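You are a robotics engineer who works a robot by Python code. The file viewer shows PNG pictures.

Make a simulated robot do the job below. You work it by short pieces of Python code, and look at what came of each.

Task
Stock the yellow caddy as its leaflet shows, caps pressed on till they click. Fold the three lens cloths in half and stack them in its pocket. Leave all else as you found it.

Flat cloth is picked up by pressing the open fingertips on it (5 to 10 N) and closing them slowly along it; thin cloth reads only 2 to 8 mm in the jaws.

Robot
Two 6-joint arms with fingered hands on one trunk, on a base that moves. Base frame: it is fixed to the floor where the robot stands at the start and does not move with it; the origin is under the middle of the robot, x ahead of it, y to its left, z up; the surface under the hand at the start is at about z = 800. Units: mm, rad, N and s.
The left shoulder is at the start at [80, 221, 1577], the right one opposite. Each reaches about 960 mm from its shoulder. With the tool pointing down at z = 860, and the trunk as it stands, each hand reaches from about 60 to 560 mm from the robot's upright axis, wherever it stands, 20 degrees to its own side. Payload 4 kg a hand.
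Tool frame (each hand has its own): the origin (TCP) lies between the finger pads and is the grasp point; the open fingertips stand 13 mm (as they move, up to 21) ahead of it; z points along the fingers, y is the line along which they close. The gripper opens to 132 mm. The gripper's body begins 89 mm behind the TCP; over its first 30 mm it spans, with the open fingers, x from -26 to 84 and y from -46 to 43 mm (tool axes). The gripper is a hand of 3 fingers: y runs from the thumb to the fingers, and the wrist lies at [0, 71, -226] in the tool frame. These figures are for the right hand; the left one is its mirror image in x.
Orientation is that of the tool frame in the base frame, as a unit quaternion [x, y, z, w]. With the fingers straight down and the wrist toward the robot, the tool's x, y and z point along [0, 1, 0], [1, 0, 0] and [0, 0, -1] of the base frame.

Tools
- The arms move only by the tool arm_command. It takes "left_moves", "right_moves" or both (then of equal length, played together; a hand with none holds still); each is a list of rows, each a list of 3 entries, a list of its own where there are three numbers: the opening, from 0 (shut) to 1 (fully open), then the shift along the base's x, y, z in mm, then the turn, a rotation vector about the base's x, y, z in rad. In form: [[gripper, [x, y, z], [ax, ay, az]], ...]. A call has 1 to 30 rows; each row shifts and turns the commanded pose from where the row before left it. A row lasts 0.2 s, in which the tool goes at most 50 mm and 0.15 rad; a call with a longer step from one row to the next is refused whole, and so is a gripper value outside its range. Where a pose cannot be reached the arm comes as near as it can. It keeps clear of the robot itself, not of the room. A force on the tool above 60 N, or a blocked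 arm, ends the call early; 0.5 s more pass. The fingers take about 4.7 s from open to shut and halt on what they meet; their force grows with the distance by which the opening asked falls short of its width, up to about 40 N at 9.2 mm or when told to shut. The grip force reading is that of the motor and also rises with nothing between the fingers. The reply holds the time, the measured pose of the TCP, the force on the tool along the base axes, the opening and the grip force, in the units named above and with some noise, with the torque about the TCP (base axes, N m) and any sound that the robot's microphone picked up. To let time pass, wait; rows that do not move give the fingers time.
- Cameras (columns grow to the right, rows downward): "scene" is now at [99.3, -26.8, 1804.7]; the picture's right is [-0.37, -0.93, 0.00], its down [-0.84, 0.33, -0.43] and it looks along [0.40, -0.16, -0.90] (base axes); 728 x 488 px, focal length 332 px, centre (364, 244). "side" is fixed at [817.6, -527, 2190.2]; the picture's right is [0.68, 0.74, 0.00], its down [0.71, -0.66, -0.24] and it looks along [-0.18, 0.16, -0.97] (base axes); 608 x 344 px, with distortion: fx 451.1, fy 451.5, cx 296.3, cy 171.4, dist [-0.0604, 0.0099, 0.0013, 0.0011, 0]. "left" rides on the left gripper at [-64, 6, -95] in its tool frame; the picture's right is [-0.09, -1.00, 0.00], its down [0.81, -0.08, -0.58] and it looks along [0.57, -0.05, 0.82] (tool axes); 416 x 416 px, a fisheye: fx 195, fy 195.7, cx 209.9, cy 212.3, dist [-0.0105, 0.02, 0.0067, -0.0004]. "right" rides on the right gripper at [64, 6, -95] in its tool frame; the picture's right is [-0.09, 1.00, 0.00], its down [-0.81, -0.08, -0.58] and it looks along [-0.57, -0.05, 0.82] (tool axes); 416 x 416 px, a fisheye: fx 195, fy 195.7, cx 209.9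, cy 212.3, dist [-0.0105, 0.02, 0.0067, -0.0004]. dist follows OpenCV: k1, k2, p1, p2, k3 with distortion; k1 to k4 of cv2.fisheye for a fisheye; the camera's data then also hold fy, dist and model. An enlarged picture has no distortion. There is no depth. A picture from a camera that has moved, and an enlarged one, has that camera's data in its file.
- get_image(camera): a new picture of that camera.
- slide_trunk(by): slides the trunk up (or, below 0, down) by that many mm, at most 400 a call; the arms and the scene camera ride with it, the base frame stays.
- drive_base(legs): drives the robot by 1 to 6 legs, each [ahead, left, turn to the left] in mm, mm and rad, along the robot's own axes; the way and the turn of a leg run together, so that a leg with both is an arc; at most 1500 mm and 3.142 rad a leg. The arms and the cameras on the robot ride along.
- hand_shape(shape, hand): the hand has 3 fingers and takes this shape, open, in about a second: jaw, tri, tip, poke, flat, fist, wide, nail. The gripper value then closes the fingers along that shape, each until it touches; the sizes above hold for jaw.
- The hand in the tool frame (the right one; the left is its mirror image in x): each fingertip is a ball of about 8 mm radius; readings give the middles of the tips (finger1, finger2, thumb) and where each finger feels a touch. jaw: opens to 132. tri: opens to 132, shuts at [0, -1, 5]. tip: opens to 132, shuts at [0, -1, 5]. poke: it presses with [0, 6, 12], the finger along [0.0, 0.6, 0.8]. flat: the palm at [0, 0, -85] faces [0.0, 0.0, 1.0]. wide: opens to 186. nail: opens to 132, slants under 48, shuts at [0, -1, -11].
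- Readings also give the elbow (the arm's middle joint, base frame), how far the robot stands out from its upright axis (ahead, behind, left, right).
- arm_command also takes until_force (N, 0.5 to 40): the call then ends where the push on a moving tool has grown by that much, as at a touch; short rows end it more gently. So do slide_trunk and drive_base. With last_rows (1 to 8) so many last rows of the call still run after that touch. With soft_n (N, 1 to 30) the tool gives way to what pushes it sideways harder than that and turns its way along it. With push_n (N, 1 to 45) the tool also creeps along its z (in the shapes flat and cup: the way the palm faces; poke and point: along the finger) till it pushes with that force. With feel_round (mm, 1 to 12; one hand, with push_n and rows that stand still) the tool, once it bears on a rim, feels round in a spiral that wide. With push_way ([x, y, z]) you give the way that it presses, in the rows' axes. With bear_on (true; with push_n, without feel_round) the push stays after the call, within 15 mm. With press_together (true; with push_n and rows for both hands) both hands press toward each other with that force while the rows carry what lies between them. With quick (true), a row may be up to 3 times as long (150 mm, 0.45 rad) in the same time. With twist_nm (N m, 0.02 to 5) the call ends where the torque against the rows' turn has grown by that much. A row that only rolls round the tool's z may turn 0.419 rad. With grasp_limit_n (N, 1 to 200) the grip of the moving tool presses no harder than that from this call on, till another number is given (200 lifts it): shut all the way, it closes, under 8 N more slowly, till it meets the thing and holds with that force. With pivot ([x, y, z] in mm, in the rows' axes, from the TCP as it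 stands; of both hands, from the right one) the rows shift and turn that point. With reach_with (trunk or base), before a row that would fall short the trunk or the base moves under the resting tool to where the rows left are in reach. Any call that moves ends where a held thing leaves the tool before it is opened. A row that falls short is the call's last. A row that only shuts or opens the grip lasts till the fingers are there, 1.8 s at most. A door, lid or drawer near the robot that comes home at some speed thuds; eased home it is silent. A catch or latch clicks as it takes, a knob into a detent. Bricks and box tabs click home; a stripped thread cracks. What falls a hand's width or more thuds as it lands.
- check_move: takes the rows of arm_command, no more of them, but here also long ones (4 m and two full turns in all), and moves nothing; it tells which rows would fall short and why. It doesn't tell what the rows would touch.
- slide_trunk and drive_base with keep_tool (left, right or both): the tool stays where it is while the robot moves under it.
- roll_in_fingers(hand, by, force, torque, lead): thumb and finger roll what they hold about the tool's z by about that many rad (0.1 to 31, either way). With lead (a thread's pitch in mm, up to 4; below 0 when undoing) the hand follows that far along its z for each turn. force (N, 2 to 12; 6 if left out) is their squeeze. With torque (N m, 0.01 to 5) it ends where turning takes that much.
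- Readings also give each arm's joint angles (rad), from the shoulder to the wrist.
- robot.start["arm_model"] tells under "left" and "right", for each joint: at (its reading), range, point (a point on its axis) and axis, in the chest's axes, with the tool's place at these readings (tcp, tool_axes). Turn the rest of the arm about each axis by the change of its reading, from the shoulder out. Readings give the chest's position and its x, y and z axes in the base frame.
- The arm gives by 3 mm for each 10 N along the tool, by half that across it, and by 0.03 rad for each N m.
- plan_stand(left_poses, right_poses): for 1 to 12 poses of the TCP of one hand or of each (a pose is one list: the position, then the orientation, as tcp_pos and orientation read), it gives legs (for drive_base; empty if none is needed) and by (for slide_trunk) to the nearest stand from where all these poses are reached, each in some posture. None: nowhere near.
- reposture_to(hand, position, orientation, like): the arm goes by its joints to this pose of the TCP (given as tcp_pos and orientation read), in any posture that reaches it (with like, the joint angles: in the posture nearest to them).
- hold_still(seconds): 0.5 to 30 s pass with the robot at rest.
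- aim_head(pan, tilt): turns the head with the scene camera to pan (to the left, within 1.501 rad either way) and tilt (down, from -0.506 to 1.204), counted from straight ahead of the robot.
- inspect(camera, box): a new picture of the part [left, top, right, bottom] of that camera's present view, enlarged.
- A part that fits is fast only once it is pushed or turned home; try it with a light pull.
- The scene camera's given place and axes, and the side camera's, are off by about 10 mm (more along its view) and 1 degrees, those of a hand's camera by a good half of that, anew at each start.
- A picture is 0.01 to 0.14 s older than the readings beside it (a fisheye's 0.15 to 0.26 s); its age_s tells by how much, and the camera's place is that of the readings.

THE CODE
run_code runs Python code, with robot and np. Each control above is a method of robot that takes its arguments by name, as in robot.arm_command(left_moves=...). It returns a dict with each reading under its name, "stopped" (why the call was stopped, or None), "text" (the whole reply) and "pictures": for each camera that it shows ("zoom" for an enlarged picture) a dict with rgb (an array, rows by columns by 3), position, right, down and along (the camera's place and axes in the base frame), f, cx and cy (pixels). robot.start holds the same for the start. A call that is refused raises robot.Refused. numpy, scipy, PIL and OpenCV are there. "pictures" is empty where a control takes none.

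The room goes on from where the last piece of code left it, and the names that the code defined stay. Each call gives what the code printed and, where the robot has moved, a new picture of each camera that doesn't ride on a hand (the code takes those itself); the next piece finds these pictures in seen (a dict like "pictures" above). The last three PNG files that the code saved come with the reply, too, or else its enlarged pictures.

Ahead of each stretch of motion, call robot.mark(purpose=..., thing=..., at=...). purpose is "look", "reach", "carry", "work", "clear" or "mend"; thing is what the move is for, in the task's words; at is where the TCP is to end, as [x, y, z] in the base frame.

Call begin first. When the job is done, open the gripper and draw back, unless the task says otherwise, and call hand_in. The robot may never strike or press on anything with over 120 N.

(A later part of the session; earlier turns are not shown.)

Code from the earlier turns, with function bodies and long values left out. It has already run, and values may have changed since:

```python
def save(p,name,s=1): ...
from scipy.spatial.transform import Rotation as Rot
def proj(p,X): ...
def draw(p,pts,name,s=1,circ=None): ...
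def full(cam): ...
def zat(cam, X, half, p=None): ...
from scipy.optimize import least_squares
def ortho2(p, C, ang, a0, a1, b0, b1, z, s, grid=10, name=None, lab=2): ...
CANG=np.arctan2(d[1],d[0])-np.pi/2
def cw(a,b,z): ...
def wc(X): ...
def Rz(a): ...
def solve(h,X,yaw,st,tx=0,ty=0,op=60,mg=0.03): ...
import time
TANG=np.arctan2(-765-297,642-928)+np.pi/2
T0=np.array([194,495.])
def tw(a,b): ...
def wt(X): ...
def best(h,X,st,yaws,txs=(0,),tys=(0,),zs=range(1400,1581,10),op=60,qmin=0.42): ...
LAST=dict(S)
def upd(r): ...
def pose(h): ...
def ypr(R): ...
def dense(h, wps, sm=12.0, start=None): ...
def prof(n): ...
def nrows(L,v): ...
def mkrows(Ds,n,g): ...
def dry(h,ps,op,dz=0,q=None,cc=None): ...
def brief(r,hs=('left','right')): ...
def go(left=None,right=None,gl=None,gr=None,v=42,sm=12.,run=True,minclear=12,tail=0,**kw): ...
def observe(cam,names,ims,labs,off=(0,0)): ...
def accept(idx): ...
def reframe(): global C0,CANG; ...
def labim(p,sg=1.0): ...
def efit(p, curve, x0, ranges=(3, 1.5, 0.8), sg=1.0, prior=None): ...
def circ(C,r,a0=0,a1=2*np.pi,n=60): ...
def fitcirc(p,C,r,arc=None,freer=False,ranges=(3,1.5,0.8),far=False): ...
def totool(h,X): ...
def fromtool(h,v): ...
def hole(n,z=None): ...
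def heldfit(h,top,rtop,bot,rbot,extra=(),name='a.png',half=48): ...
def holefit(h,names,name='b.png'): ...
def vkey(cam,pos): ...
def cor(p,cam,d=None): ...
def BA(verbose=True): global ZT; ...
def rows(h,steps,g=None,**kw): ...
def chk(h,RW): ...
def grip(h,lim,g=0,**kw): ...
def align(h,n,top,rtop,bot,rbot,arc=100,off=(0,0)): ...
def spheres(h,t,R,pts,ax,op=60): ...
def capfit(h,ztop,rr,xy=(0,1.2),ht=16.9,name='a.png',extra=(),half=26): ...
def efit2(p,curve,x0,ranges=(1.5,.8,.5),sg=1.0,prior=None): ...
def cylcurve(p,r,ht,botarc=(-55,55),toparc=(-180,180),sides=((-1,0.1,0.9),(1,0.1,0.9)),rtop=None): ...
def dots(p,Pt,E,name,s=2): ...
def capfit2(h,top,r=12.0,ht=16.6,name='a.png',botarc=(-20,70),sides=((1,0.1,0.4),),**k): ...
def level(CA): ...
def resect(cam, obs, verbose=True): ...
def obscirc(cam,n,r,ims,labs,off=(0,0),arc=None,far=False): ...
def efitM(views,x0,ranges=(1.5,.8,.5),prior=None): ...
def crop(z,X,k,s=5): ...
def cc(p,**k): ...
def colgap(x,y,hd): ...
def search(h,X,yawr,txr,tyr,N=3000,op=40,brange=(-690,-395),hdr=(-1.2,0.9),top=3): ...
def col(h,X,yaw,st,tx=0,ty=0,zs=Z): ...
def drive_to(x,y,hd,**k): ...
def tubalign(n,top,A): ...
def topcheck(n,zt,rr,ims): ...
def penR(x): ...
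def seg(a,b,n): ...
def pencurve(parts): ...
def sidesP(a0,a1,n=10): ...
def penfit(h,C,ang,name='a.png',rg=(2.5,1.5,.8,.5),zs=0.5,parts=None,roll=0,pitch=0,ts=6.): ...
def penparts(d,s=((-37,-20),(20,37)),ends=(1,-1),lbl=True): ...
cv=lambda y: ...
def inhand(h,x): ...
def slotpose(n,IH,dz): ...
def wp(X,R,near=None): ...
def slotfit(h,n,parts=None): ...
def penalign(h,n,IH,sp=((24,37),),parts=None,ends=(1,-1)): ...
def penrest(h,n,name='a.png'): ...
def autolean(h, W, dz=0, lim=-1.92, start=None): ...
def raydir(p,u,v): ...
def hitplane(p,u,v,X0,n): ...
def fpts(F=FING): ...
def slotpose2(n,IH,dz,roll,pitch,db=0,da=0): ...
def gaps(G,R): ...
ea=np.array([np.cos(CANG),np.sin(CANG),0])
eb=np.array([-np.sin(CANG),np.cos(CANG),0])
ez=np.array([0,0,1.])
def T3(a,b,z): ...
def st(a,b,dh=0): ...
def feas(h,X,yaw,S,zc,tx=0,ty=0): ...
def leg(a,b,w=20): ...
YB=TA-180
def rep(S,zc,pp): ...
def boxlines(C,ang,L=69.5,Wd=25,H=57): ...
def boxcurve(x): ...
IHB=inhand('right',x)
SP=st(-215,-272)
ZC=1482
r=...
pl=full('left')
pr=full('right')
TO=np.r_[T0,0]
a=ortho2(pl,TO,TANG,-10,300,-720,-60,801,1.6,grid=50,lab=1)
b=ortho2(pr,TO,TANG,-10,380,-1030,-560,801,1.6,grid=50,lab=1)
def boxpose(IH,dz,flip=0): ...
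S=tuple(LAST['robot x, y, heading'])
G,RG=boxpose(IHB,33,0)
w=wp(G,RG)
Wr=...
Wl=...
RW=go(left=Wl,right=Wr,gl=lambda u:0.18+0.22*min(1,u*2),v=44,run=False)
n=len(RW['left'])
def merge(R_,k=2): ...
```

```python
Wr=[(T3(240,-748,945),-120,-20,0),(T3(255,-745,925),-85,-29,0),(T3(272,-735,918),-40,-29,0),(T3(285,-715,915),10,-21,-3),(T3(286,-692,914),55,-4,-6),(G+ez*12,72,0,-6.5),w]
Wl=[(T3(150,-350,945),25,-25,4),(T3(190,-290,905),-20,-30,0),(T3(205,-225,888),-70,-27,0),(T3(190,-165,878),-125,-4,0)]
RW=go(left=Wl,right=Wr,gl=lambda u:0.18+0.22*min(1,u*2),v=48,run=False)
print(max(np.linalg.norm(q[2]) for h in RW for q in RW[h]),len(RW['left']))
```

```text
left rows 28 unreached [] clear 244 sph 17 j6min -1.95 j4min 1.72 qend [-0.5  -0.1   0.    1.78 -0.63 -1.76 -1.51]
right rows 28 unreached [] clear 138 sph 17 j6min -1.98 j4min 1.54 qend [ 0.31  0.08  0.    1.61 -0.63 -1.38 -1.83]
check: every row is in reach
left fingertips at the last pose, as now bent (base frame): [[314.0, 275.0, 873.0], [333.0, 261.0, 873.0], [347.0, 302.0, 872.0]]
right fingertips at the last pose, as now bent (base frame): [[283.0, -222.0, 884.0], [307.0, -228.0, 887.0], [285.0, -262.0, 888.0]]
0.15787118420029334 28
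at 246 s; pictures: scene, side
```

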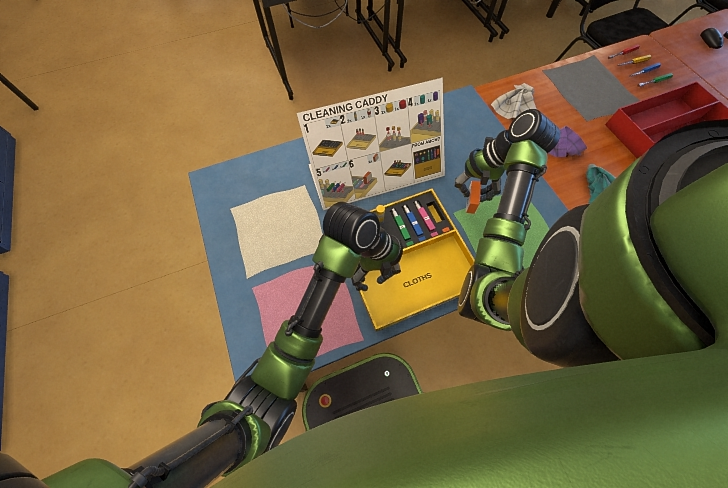

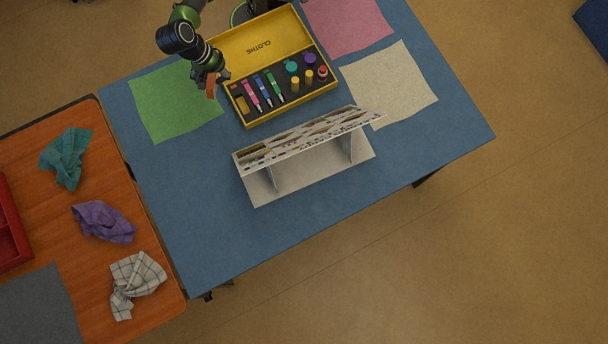

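```python
RW=go(left=Wl,right=Wr,gl=lambda u:0.18+0.22*min(1,u*2),v=45.3,run=False); print(max(np.linalg.norm(q[2]) for h in RW for q in RW[h]),len(RW['left']))
robot.mark(purpose='carry',thing='reel cleaner box',at=[float(v) for v in boxpose(IHB,0)[0]])
r=go(left=Wl,right=Wr,gl=lambda u:0.18+0.22*min(1,u*2),v=45.3)
def boxnow(name='a.png'):
    t,R=pose('right'); Rp=R@IHB[1]; an=np.arctan2(Rp[1,0],Rp[0,0]); v=Rot.from_matrix(Rz(-an)@Rp).as_rotvec(); x0=np.r_[t+R@IHB[0],an,v[0],v[1]]
    z=zat('right',x0[:3]-ez*15,62)
    x,E,e=efit2(z,boxcurve,x0,ranges=(2,1.2,.7),prior=lambda y:[(y[2]-x0[2])*1,(y[4]-x0[4])*10,(y[5]-x0[5])*10])
    Rb=penR(x); q=lambda a,b,c: x[:3]+Rb@[a*34.75,b*12.5,-c*57.7]
    Ls=[np.array([q(1,1,c),q(1,-1,c),q(-1,-1,c),q(-1,1,c),q(1,1,c)]) for c in(0,1)]
    Ls.append(np.array([cw(68+sa*36.25,-262.8+sb*14.15,832.6) for sa,sb in((1,1),(1,-1),(-1,-1),(-1,1),(1,1))]))
    draw(z,Ls,name,1); print('box top',wc(x[:3]).round(1),'foot',wc(q(0,0,1)).round(1),np.degrees([x[3]-CANG,x[4],x[5]]).round(1),round(e,2)); return x,z
time.sleep(0.4) if 'time' in globals() else None
xb,z=boxnow(); save(full('right'),'b.png',1.8)
```

```text
left rows 30 unreached [] clear 244 sph 17 j6min -1.95 j4min 1.72 qend [-0.5  -0.1   0.    1.78 -0.63 -1.76 -1.51]
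right rows 30 unreached [] clear 138 sph 17 j6min -1.98 j4min 1.54 qend [ 0.31  0.08  0.    1.61 -0.63 -1.38 -1.83]
check: every row is in reach
left fingertips at the last pose, as now bent (base frame): [[314.0, 275.0, 873.0], [334.0, 261.0, 873.0], [347.0, 302.0, 873.0]]
right fingertips at the last pose, as now bent (base frame): [[283.0, -221.0, 884.0], [306.0, -227.0, 887.0], [285.0, -262.0, 888.0]]
0.14605546147428383 30
left rows 30 unreached [] clear 244 sph 17 j6min -1.95 j4min 1.72 qend [-0.5  -0.1   0.    1.78 -0.63 -1.76 -1.51]
right rows 30 unreached [] clear 138 sph 17 j6min -1.98 j4min 1.54 qend [ 0.31  0.08  0.    1.61 -0.63 -1.38 -1.83]
check: every row is in reach
left fingertips at the last pose, as now bent (base frame): [[314.0, 275.0, 873.0], [334.0, 261.0, 873.0], [347.0, 302.0, 873.0]]
right fingertips at the last pose, as now bent (base frame): [[283.0, -221.0, 884.0], [306.0, -227.0, 887.0], [285.0, -262.0, 888.0]]
left [336.  285.  877.5] ypr [-1.251e+02 -4.100e+00  1.000e-01] F [0.4, -0.2, 0.0] T [0.02, 0.06, 0.0] w 50.5 gf 0.0 q [-0.5, -0.1, 0.0, 1.79, -0.63, -1.76, -1.51]
right [ 289.5 -241.6  891.6] ypr [75.5 -0.5 -6.3] F [-0.7, -0.6, -0.3] T [0.12, -0.08, 0.04] w 24.5 gf 8.3 q [0.31, 0.07, 0.0, 1.63, -0.62, -1.39, -1.84]
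t 252.2 chest [-76.0, 287.6, 1482.7] base [-79.7, 288.6, -0.269] ['right_touch: [[11.9, 11.6, 4.9], [-11.0, 11.0, 5.2], [-0.3, -14.6, 2.4]]', "left joints allow a turn about the tool's z of: [1.396, -0.349]", "right joints allow a turn about the tool's z of: [1.047, -0.873]"]
box top [  67.2 -263.6  898.9] foot [  67.9 -263.5  841.2] [-0.3  0.2 -0.7] 0.06
at 252 s; pictures: scene, side, a.png, b.png
```

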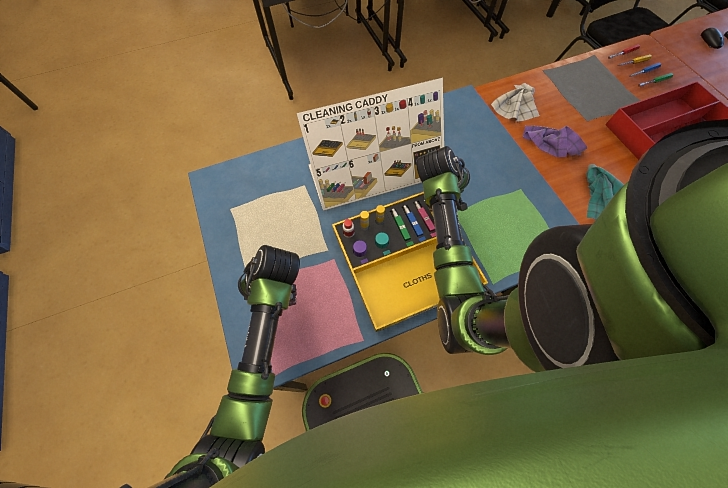

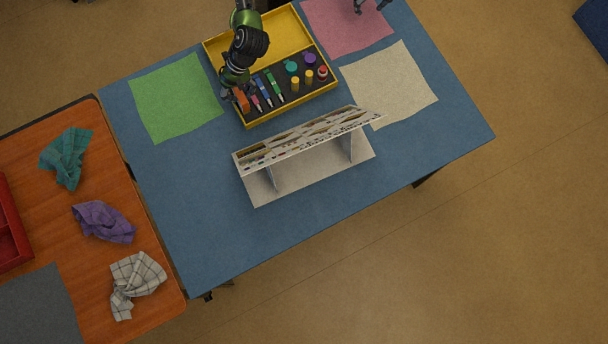

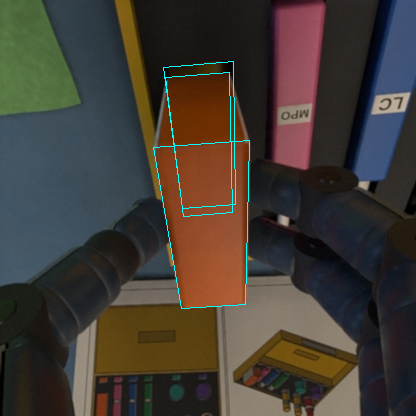

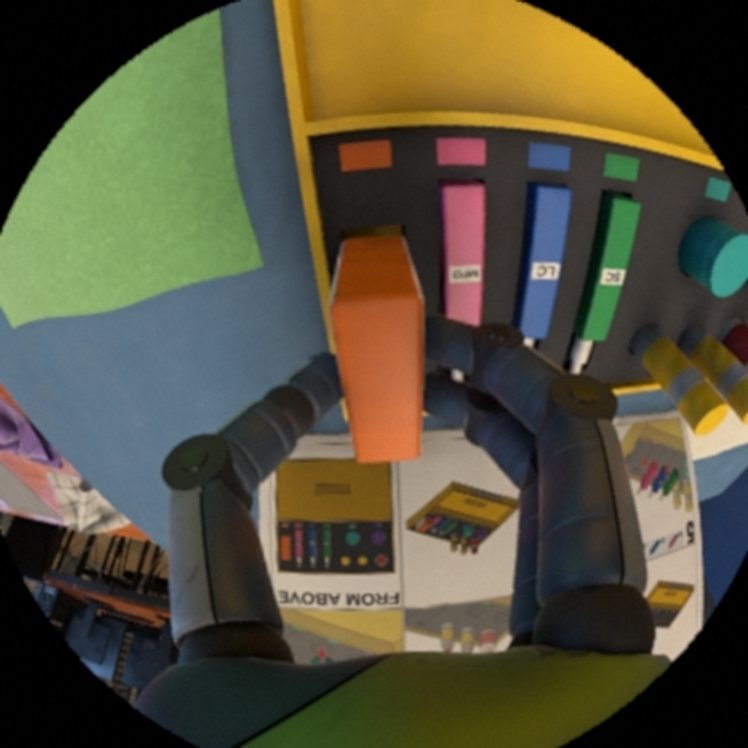

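```python
z=zat('right',cw(25,-262.8,833),30)
Rb=penR(xb); q=lambda a,b,c: xb[:3]+Rb@[a*34.75,b*12.5,-c*57.7]
Ls=[np.array([q(1,1,1),q(1,-1,1),q(-1,-1,1),q(-1,1,1),q(1,1,1)]),np.array([cw(68+sa*36.25,-262.8+sb*14.15,832.6) for sa,sb in((1,1),(1,-1),(-1,-1),(-1,1),(1,1))])]
z2=dict(z); z2['rgb']=np.clip(np.asarray(z['rgb']).astype(float)*2,0,255).astype(np.uint8)
draw(z2,Ls,'a.png',2); save(z2,'b.png',2)
```

```text
at 252 s; pictures: a.png, b.png
```

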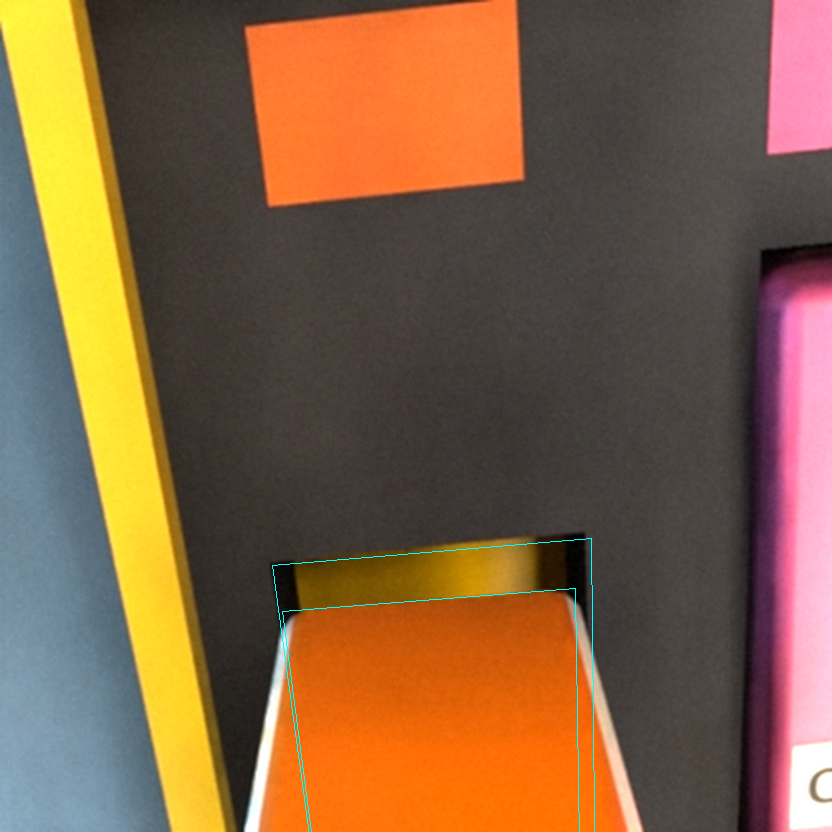

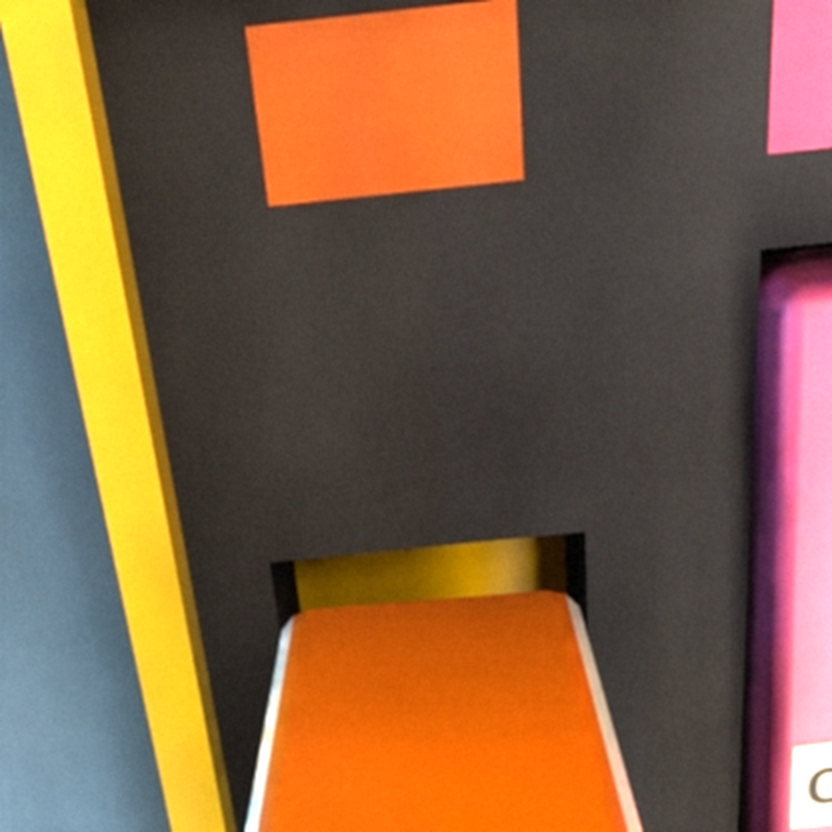

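```python
d=-0.3*ea+0.4*eb
r=rows('right',[(d[0],d[1],-4,0,0,0.004)]+[(0,0,-5)]*5+[(0,0,-3),(0,0,-2),(0,0,-2)],until_force=3.5)
xb,z=boxnow()
```

```text
STOPPED: stopped in row 5 (right hand): the force on the tool changed by as much as was asked; the commanded pose now lies on the row's line, as far along as the tool got
right [ 289.2 -240.5  877.4] ypr [75.5 -0.5 -6.3] F [-0.9, -0.3, -0.5] T [0.05, -0.12, 0.03] w 24.5 gf 8.5 q [0.31, 0.07, 0.0, 1.59, -0.63, -1.35, -1.81]
t 253.8 chest [-76.2, 287.6, 1482.6] base [-79.7, 288.6, -0.269] ['right_touch: [[12.5, 12.6, 5.0], [-10.9, 11.1, 5.2], [0.1, -14.0, 2.9]]', "right joints allow a turn about the tool's z of: [1.047, -0.873]", "stopped in row 5 (right hand): the force on the tool changed by as much as was asked; the commanded pose now lies on the row's line, as far along as the tool got"]
box top [  67.3 -263.   886.2] foot [  67.2 -262.3  828.5] [-1.9  0.7  0.1] 0.11
at 254 s; pictures: scene, side, a.png
```

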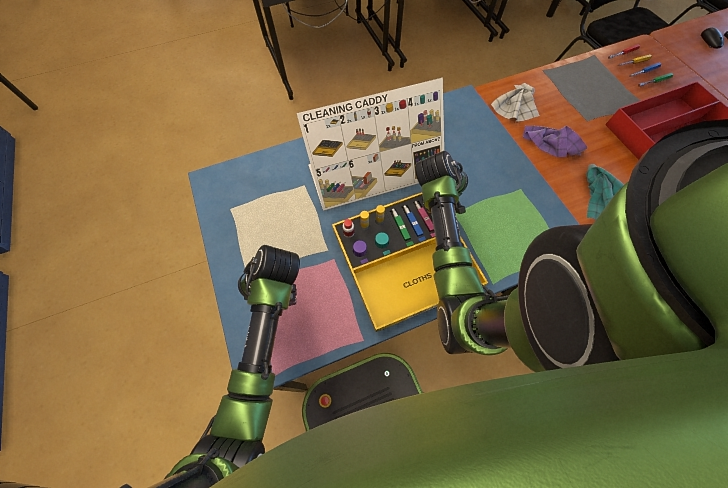

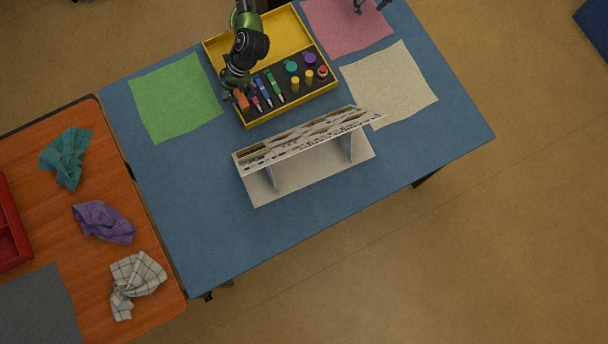

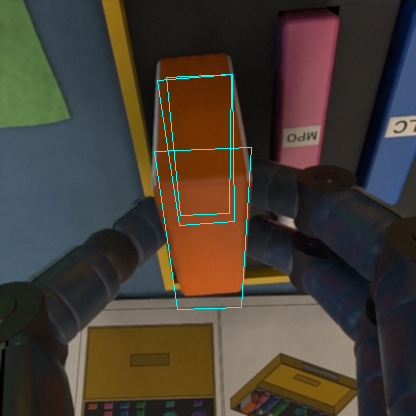

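```python
z=zat('right',cw(60,-263,865),62); z2=dict(z); z2['rgb']=np.clip(np.asarray(z['rgb']).astype(float)*1.7,0,255).astype(np.uint8); save(z2,'a.png',2.2)
zs_=zat('side',cw(68,-263,850),70); save(zs_,'b.png',1.6)
zl=zat('left',cw(68,-263,850),70); save(zl,'c.png',2)
print(LAST['right_fingertips'])
```

```text
[[11.7, 18.1, 5.3], [-12.3, 17.0, 4.9], [0.5, -20.8, 3.1]]
at 254 s; pictures: a.png, b.png, c.png
```

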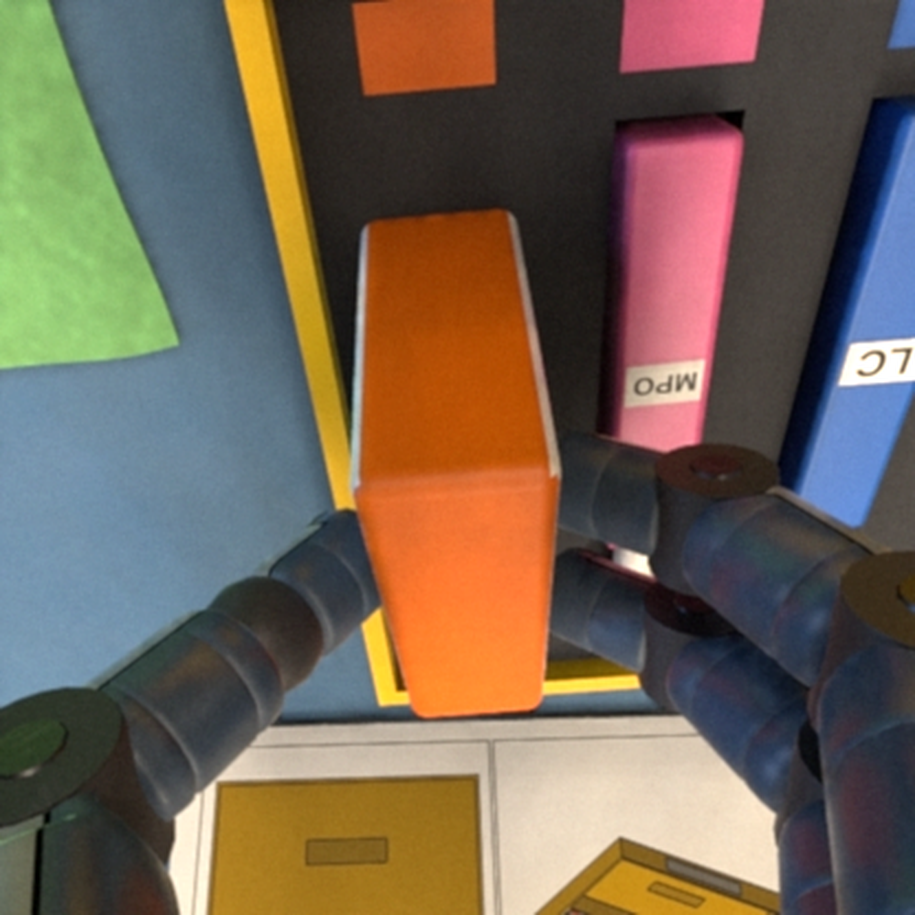

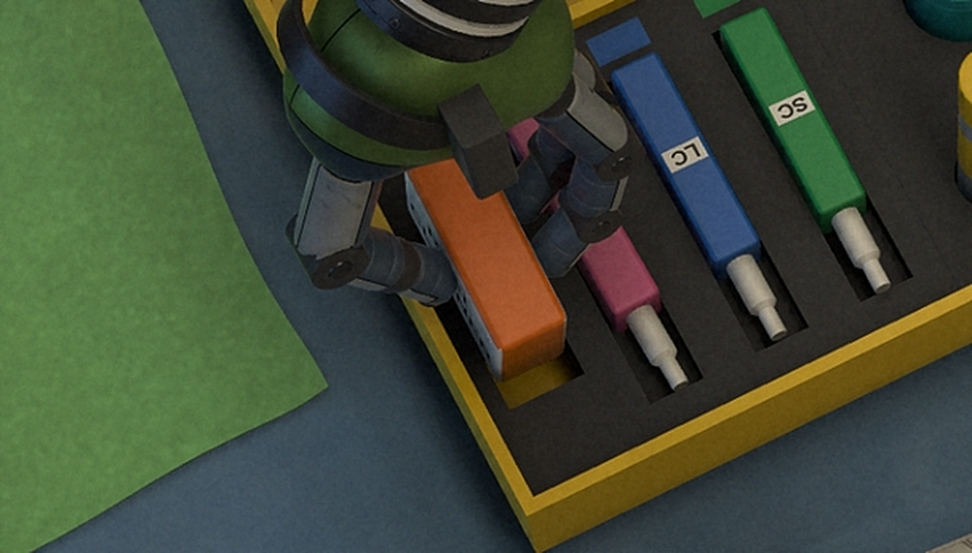

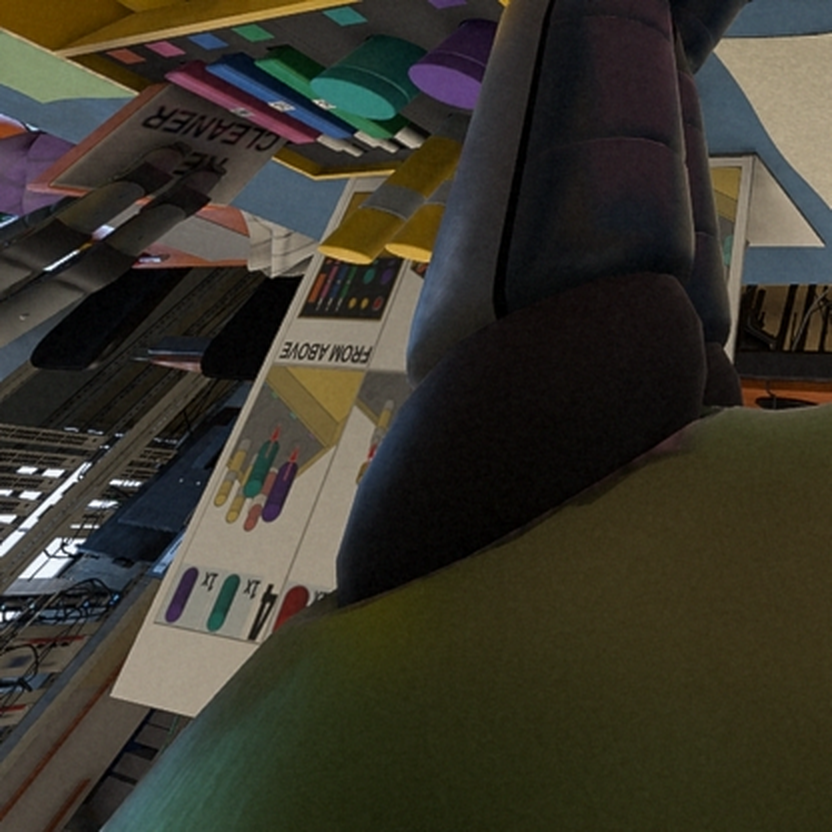

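```python
BL,BW,BH=34.9,12.6,57.7
def bpt(x,a,b,c): return x[:3]+penR(x)@[a*BL,b*BW,-c*BH]
def fitbox_pts(z,obs,x0,zfoot=None):
    def res(x):
        r=[(proj(z,bpt(x,*k))-np.array(v)) for k,v in obs]; r=np.concatenate(r)
        return np.r_[r,(x[4])*20] if zfoot is None else np.r_[r,x[4]*20,(bpt(x,-1,0,1)[2]-zfoot)*3]
    s=least_squares(res,x0); return s.x,s.fun
s_=2.2; obs=[((-1,-1,1),(362/s_,221/s_)),((-1,1,1),(514/s_,207/s_)),((-1,-1,0),(353/s_,483/s_)),((-1,1,0),(559/s_,470/s_)),((1,-1,0),(413/s_,719/s_)),((1,1,0),(542/s_,712/s_))]
def rep_box(x): print('top',wc(x[:3]).round(1),'nearfoot',wc(bpt(x,-1,0,1)).round(1),'farfoot',wc(bpt(x,1,0,1)).round(1),np.degrees([x[3]-CANG,x[4],x[5]]).round(1))
for zf in (None,832.3):
    x,f=fitbox_pts(z,obs,np.r_[cw(68,-263,886),CANG,0,0.17],zf); rep_box(x); print(f.round(1))
def blines(x): return [np.array([bpt(x,1,1,c),bpt(x,1,-1,c),bpt(x,-1,-1,c),bpt(x,-1,1,c),bpt(x,1,1,c)]) for c in(0,1)]+[np.array([cw(68+sa*36.25,-262.8+sb*14.15,832.6) for sa,sb in((1,1),(1,-1),(-1,-1),(-1,1),(1,1))])]
draw(z2,blines(x),'a.png',2.2); draw(zs_,blines(x),'b.png',1.6)
```

```text
top [  70.4 -262.7  886.2] nearfoot [  22.7 -262.6  838.6] farfoot [  90.4 -262.6  821.8] [ 0.   0.1 14. ]
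[ 0.1  0.3  0.4  0.6 -1.4  0.8  1.2 -0.9  0.3  0.  -0.6 -0.8  0. ]
top [  72.5 -262.7  882.4] nearfoot [  25.2 -262.7  834.3] farfoot [  93.1 -262.6  818.2] [ 0.1  0.1 13.4]
[ 1.8  4.1 -0.6  4.6  0.8 -1.9 -1.3 -3.2  0.8 -3.3 -1.6 -4.1  0.   6.1]
at 254 s; pictures: a.png, b.png
```

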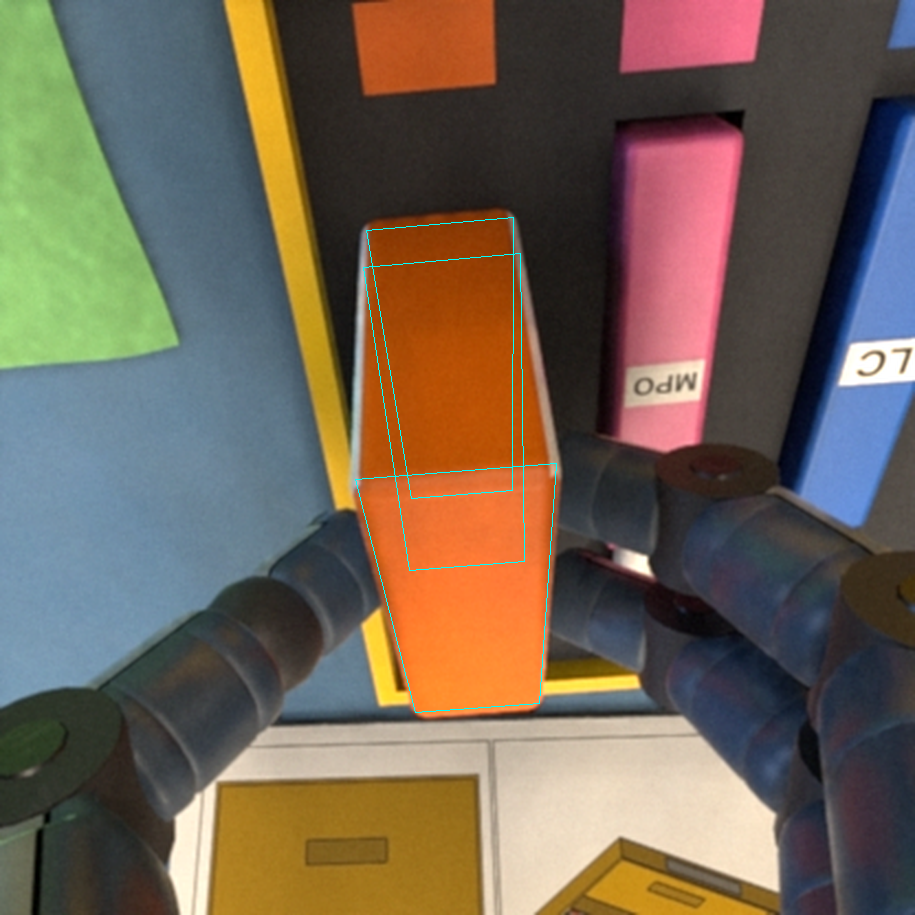

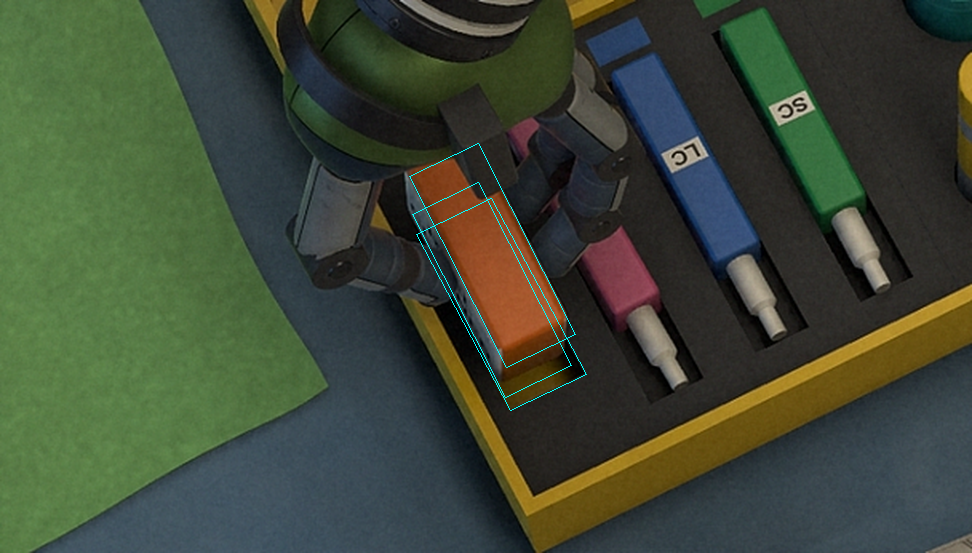

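```python
BL,BW,BH=35.1,12.8,58
x,f=fitbox_pts(z,obs,np.r_[cw(68,-263,886),CANG,0,0.17]); rep_box(x); IHB=inhand('right',x)
def boxgoal(nearfoot,pitch):
    xg=np.r_[0,0,0,CANG,0,np.radians(pitch)]; xg[:3]=nearfoot-bpt(xg,-1,0,1); Rp=penR(xg); R=Rp@IHB[1].T; return xg[:3]-R@IHB[0],R,xg
G,RG,xg=boxgoal(cw(33.2,-263.0,835),5); rep_box(xg); t,R=pose('right'); print((G-t).round(1),wp(G,RG))
dv=(G-t)/3; rv=Rot.from_matrix(RG@R.T).as_rotvec()/3
robot.mark(purpose='mend',thing='reel cleaner box',at=[float(v) for v in G])
r=rows('right',[(*dv,*rv)]*3+[(0,0,0)]*2,until_force=4)
z=zat('right',cw(60,-263,865),62); z2=dict(z); z2['rgb']=np.clip(np.asarray(z['rgb']).astype(float)*1.7,0,255).astype(np.uint8); draw(z2,blines(xg),'a.png',2.2)
zs_=zat('side',cw(68,-263,850),70); draw(zs_,blines(xg),'b.png',1.6)
zz=zat('right',cw(28,-262.8,833),25); zz['rgb']=np.clip(np.asarray(zz['rgb']).astype(float)*1.7,0,255).astype(np.uint8); draw(zz,blines(xg),'c.png',2)
```

```text
top [  71.  -262.7  885.5] nearfoot [  23.  -262.6  837.7] farfoot [  91.1 -262.6  820.8] [ 0.1  0.1 14. ]
top [  73.2 -263.   889.7] nearfoot [  33.2 -263.   835. ] farfoot [ 103.1 -263.   828.9] [0. 0. 5.]
[ 3.3 -1.3  3.6] (array([ 292.5126323 , -241.75561296,  880.96132944]), np.float64(75.52754682972211), np.float64(-0.25630931301740895), np.float64(-15.267255359116458))
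right [ 292.2 -242.3  880.8] ypr [ 75.9  -0.3 -15.2] F [-1.0, -0.5, -1.1] T [0.05, -0.16, 0.07] w 24.5 gf 8.3 q [0.34, -0.01, 0.0, 1.67, -0.6, -1.22, -1.75]
t 255.7 chest [-76.2, 287.7, 1482.7] base [-79.7, 288.6, -0.269] ['left_mean force: [0.42, -0.31, 0.1]', 'right_mean force: [-1.21, -0.78, -0.88]', 'right_touch: [[12.5, 11.5, 4.5], [-10.7, 10.9, 4.4], [0.8, -13.7, 4.6]]', "right joints allow a turn about the tool's z of: [1.396, -0.873]"]
at 256 s; pictures: scene, side, a.png, b.png, c.png
```

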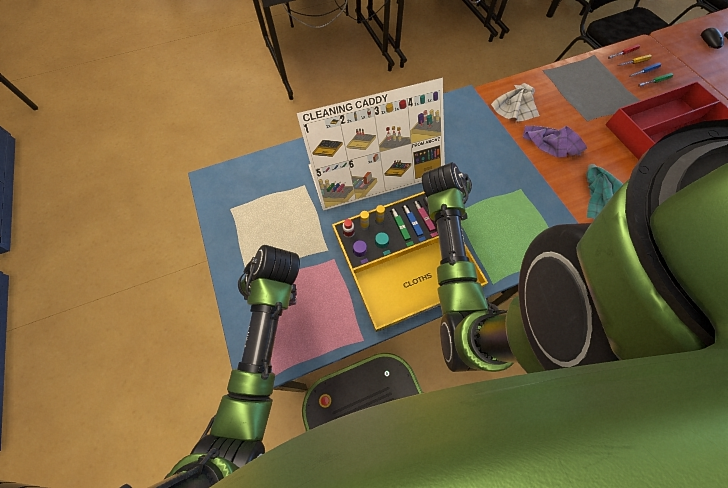

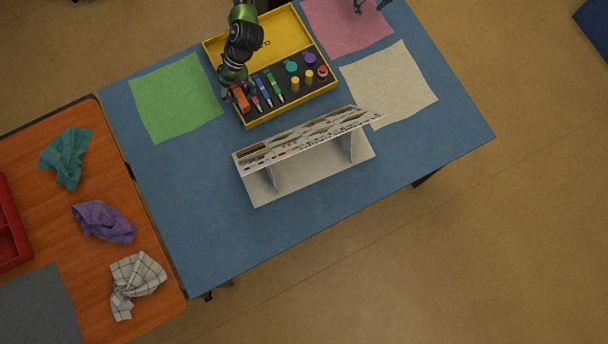

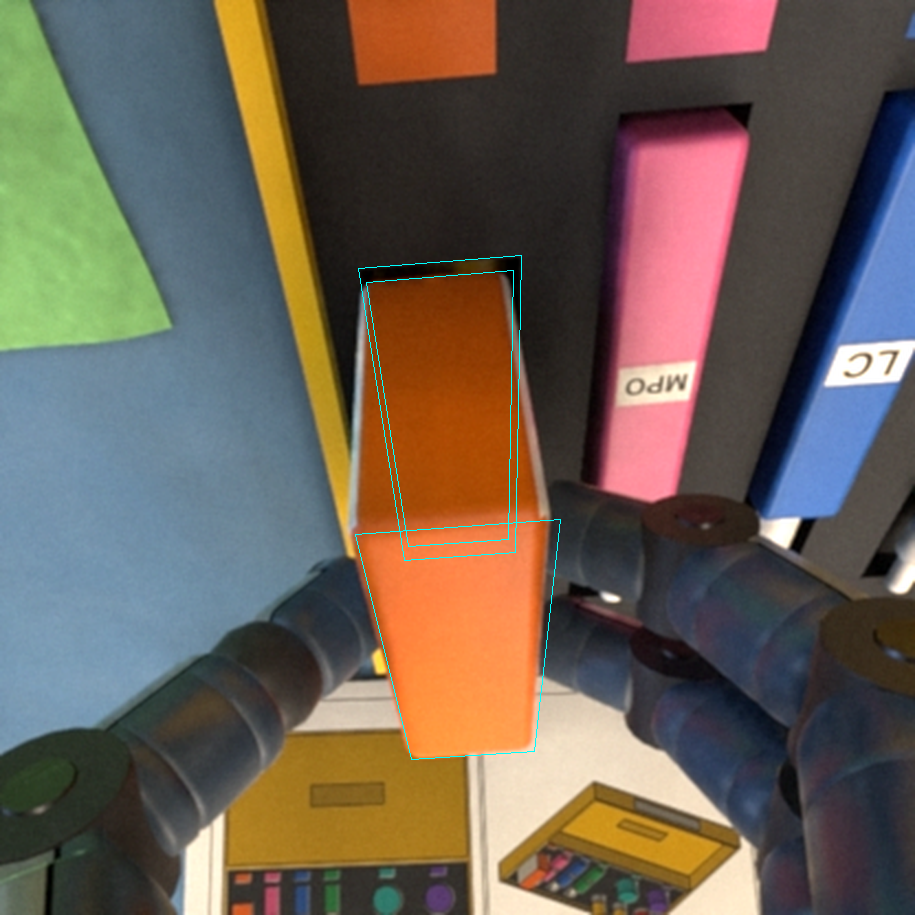

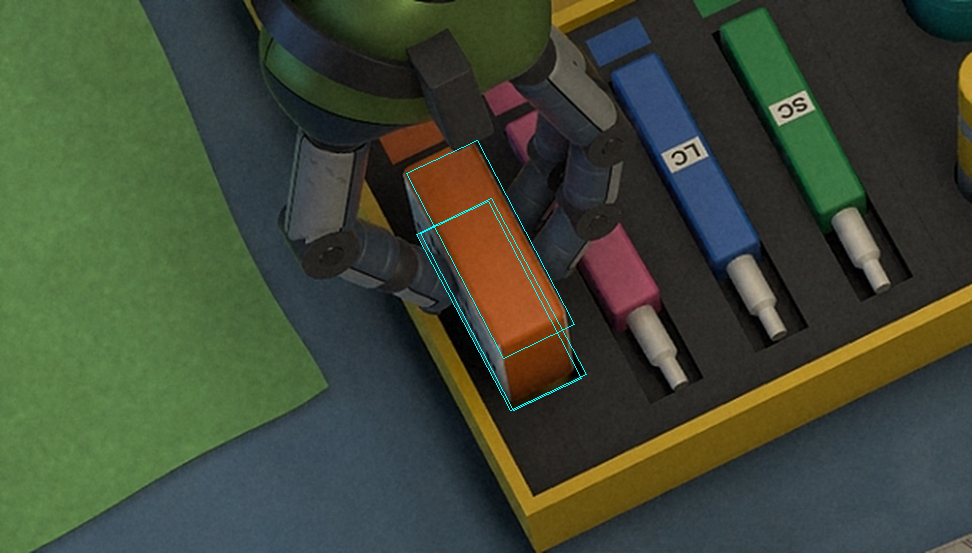

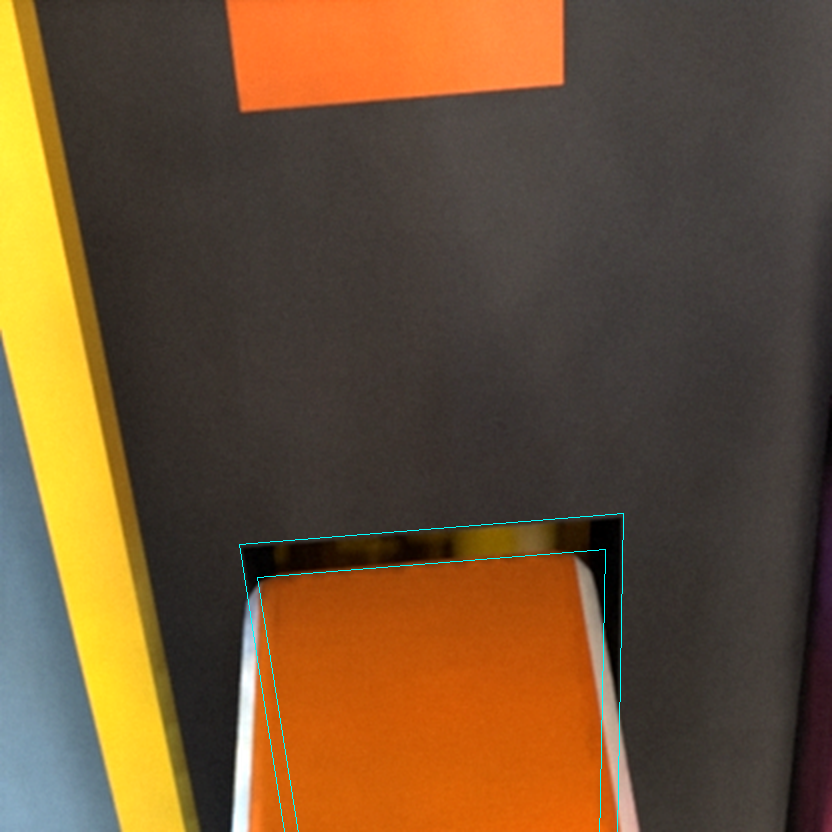

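```python
t,R=pose('right'); seq=[]
for nf,pt in [((33.1,-262.6,831),4.3),((33.0,-262.6,826),3),((32.9,-262.7,820),1.8),((32.8,-262.7,814),1),((32.8,-262.7,809.5),0.5),((32.8,-262.7,807),0.5),((32.8,-262.7,805),0.5)]:
    G,RG,xg=boxgoal(cw(*nf),pt); seq.append((*(G-t),*Rot.from_matrix(RG@R.T).as_rotvec())); t,R=G,RG
print(np.round(seq,2),G)
robot.mark(purpose='carry',thing='reel cleaner box',at=[float(v) for v in G+ez*3])
r=rows('right',seq,until_force=3.5)
t,R=pose('right'); Rp=R@IHB[1]; an=np.arctan2(Rp[1,0],Rp[0,0]); v=Rot.from_matrix(Rz(-an)@Rp).as_rotvec(); xg=np.r_[t+R@IHB[0],an,v[0],v[1]]; rep_box(xg)
z=zat('right',cw(60,-263,850),62); z2=dict(z); z2['rgb']=np.clip(np.asarray(z['rgb']).astype(float)*1.7,0,255).astype(np.uint8); draw(z2,blines(xg),'a.png',2.2)
zs_=zat('side',cw(68,-263,850),70); draw(zs_,blines(xg),'b.png',1.6)
```

```text
[[-0.22  1.11 -3.39 -0.   -0.01 -0.01]
 [-1.12  0.31 -4.19 -0.01 -0.02  0.  ]
 [-1.08  0.19 -5.28 -0.01 -0.02 -0.  ]
 [-0.75  0.2  -5.53 -0.   -0.01  0.  ]
 [-0.41  0.11 -4.21 -0.   -0.01 -0.  ]
 [ 0.    0.   -2.5   0.    0.    0.  ]
 [ 0.    0.   -2.    0.    0.    0.  ]] [ 288.61842303 -240.37953439  853.70063805]
STOPPED: stopped in row 4 (right hand): the force on the tool changed by as much as was asked; the commanded pose now lies on the row's line, as far along as the tool got
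right [ 291.8 -241.6  875.5] ypr [ 75.5  -0.2 -17.6] F [-1.9, -1.5, -0.7] T [0.2, -0.26, 0.15] w 23.6 gf 8.0 q [0.34, -0.04, 0.0, 1.68, -0.6, -1.17, -1.7]
t 257.0 chest [-76.1, 287.5, 1482.6] base [-79.7, 288.6, -0.269] ['right_touch: [[11.8, 12.2, 5.0], [-11.5, 11.0, 5.4], [0.5, -14.1, 3.5]]', "right joints allow a turn about the tool's z of: [1.571, -0.873]", "stopped in row 4 (right hand): the force on the tool changed by as much as was asked; the commanded pose now lies on the row's line, as far along as the tool got"]
top [  72.1 -263.   884.4] nearfoot [  34.4 -263.1  828.1] farfoot [ 104.5 -263.1  824.8] [-0.1 -0.1  2.7]
at 257 s; pictures: scene, side, a.png, b.png
```

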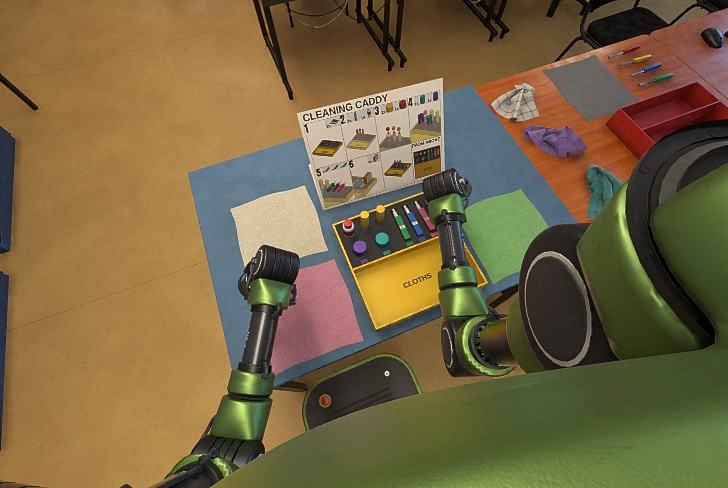

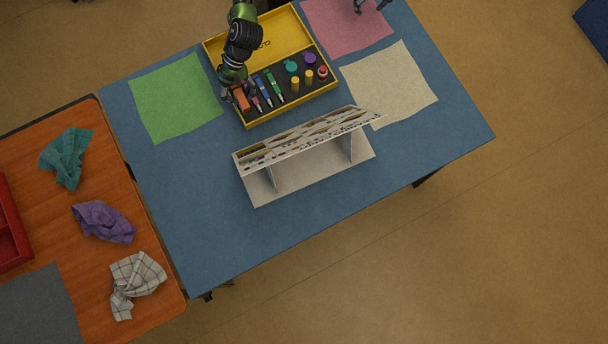

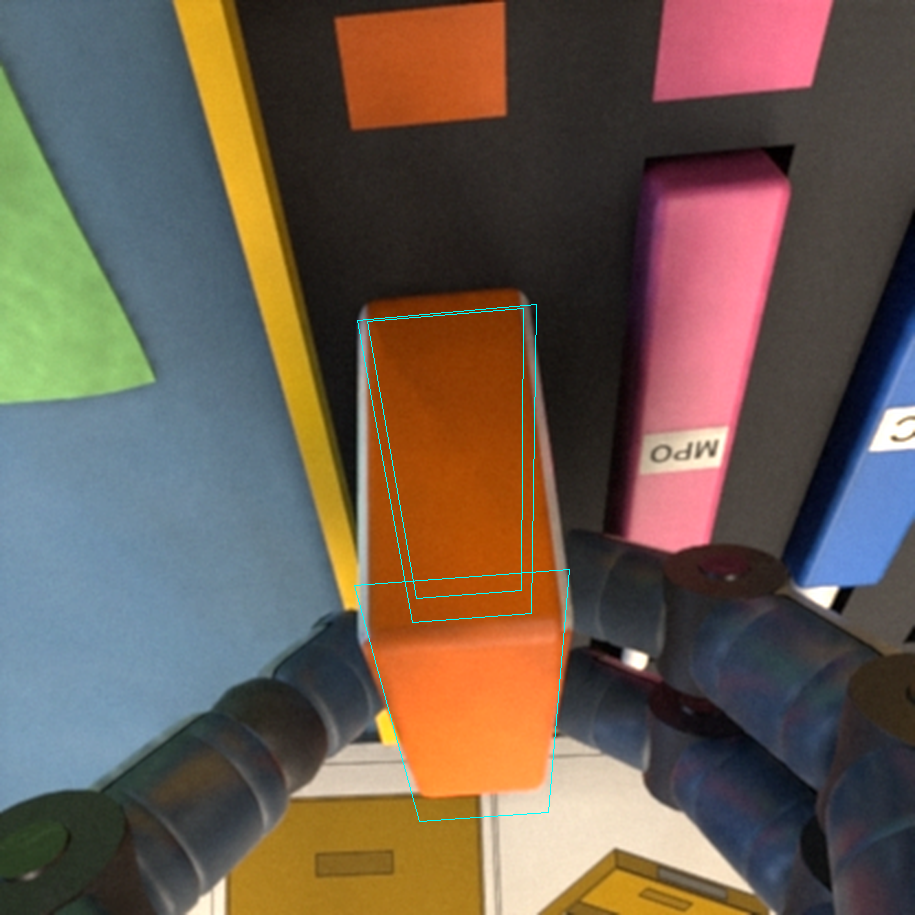

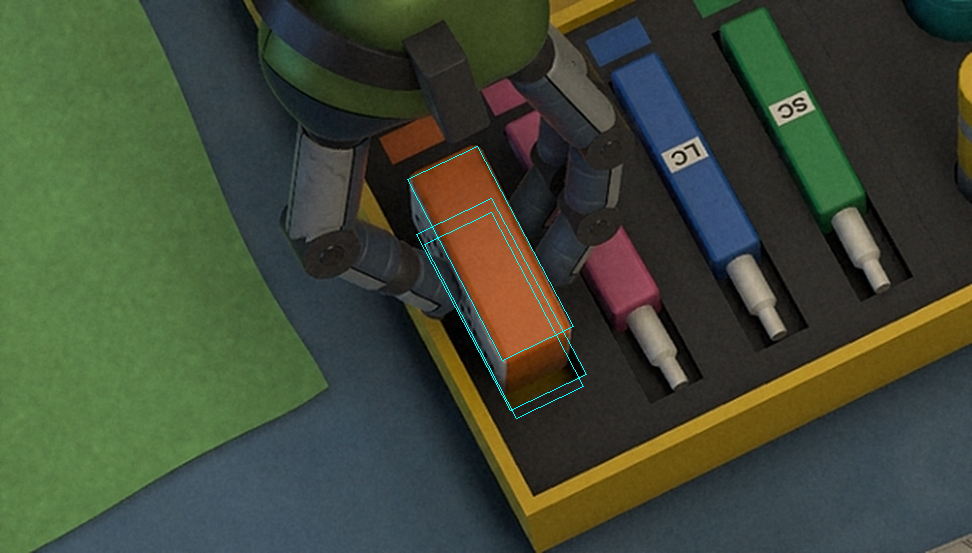

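```python
def bright(z,k):
    z=dict(z); z['rgb']=np.clip(np.asarray(z['rgb']).astype(float)*k,0,255).astype(np.uint8); return z
zl=zat('left',cw(68,-263,860),60); zs_=zat('side',cw(68,-263,855),40); zr=zat('right',cw(60,-263,850),62)
save(bright(zl,2.5),'a.png',2.5); save(bright(zs_,1.9),'b.png',2); save(bright(zr,1.5),'c.png',2.2)
for k,z_ in (('l',zl),('s',zs_),('r',zr)): print(k,wc(z_['position']).round(1),z_['f'],np.asarray(z_['rgb']).shape)
```

```text
l [-87.9 276.3 971.6] 215.2 (416, 416, 3)
s [ 640.  -396.4 2180.4] 2693.8 (346, 608, 3)
r [ -24.8 -261.6  947.6] 331.0 (416, 416, 3)
at 257 s; pictures: a.png, b.png, c.png
```

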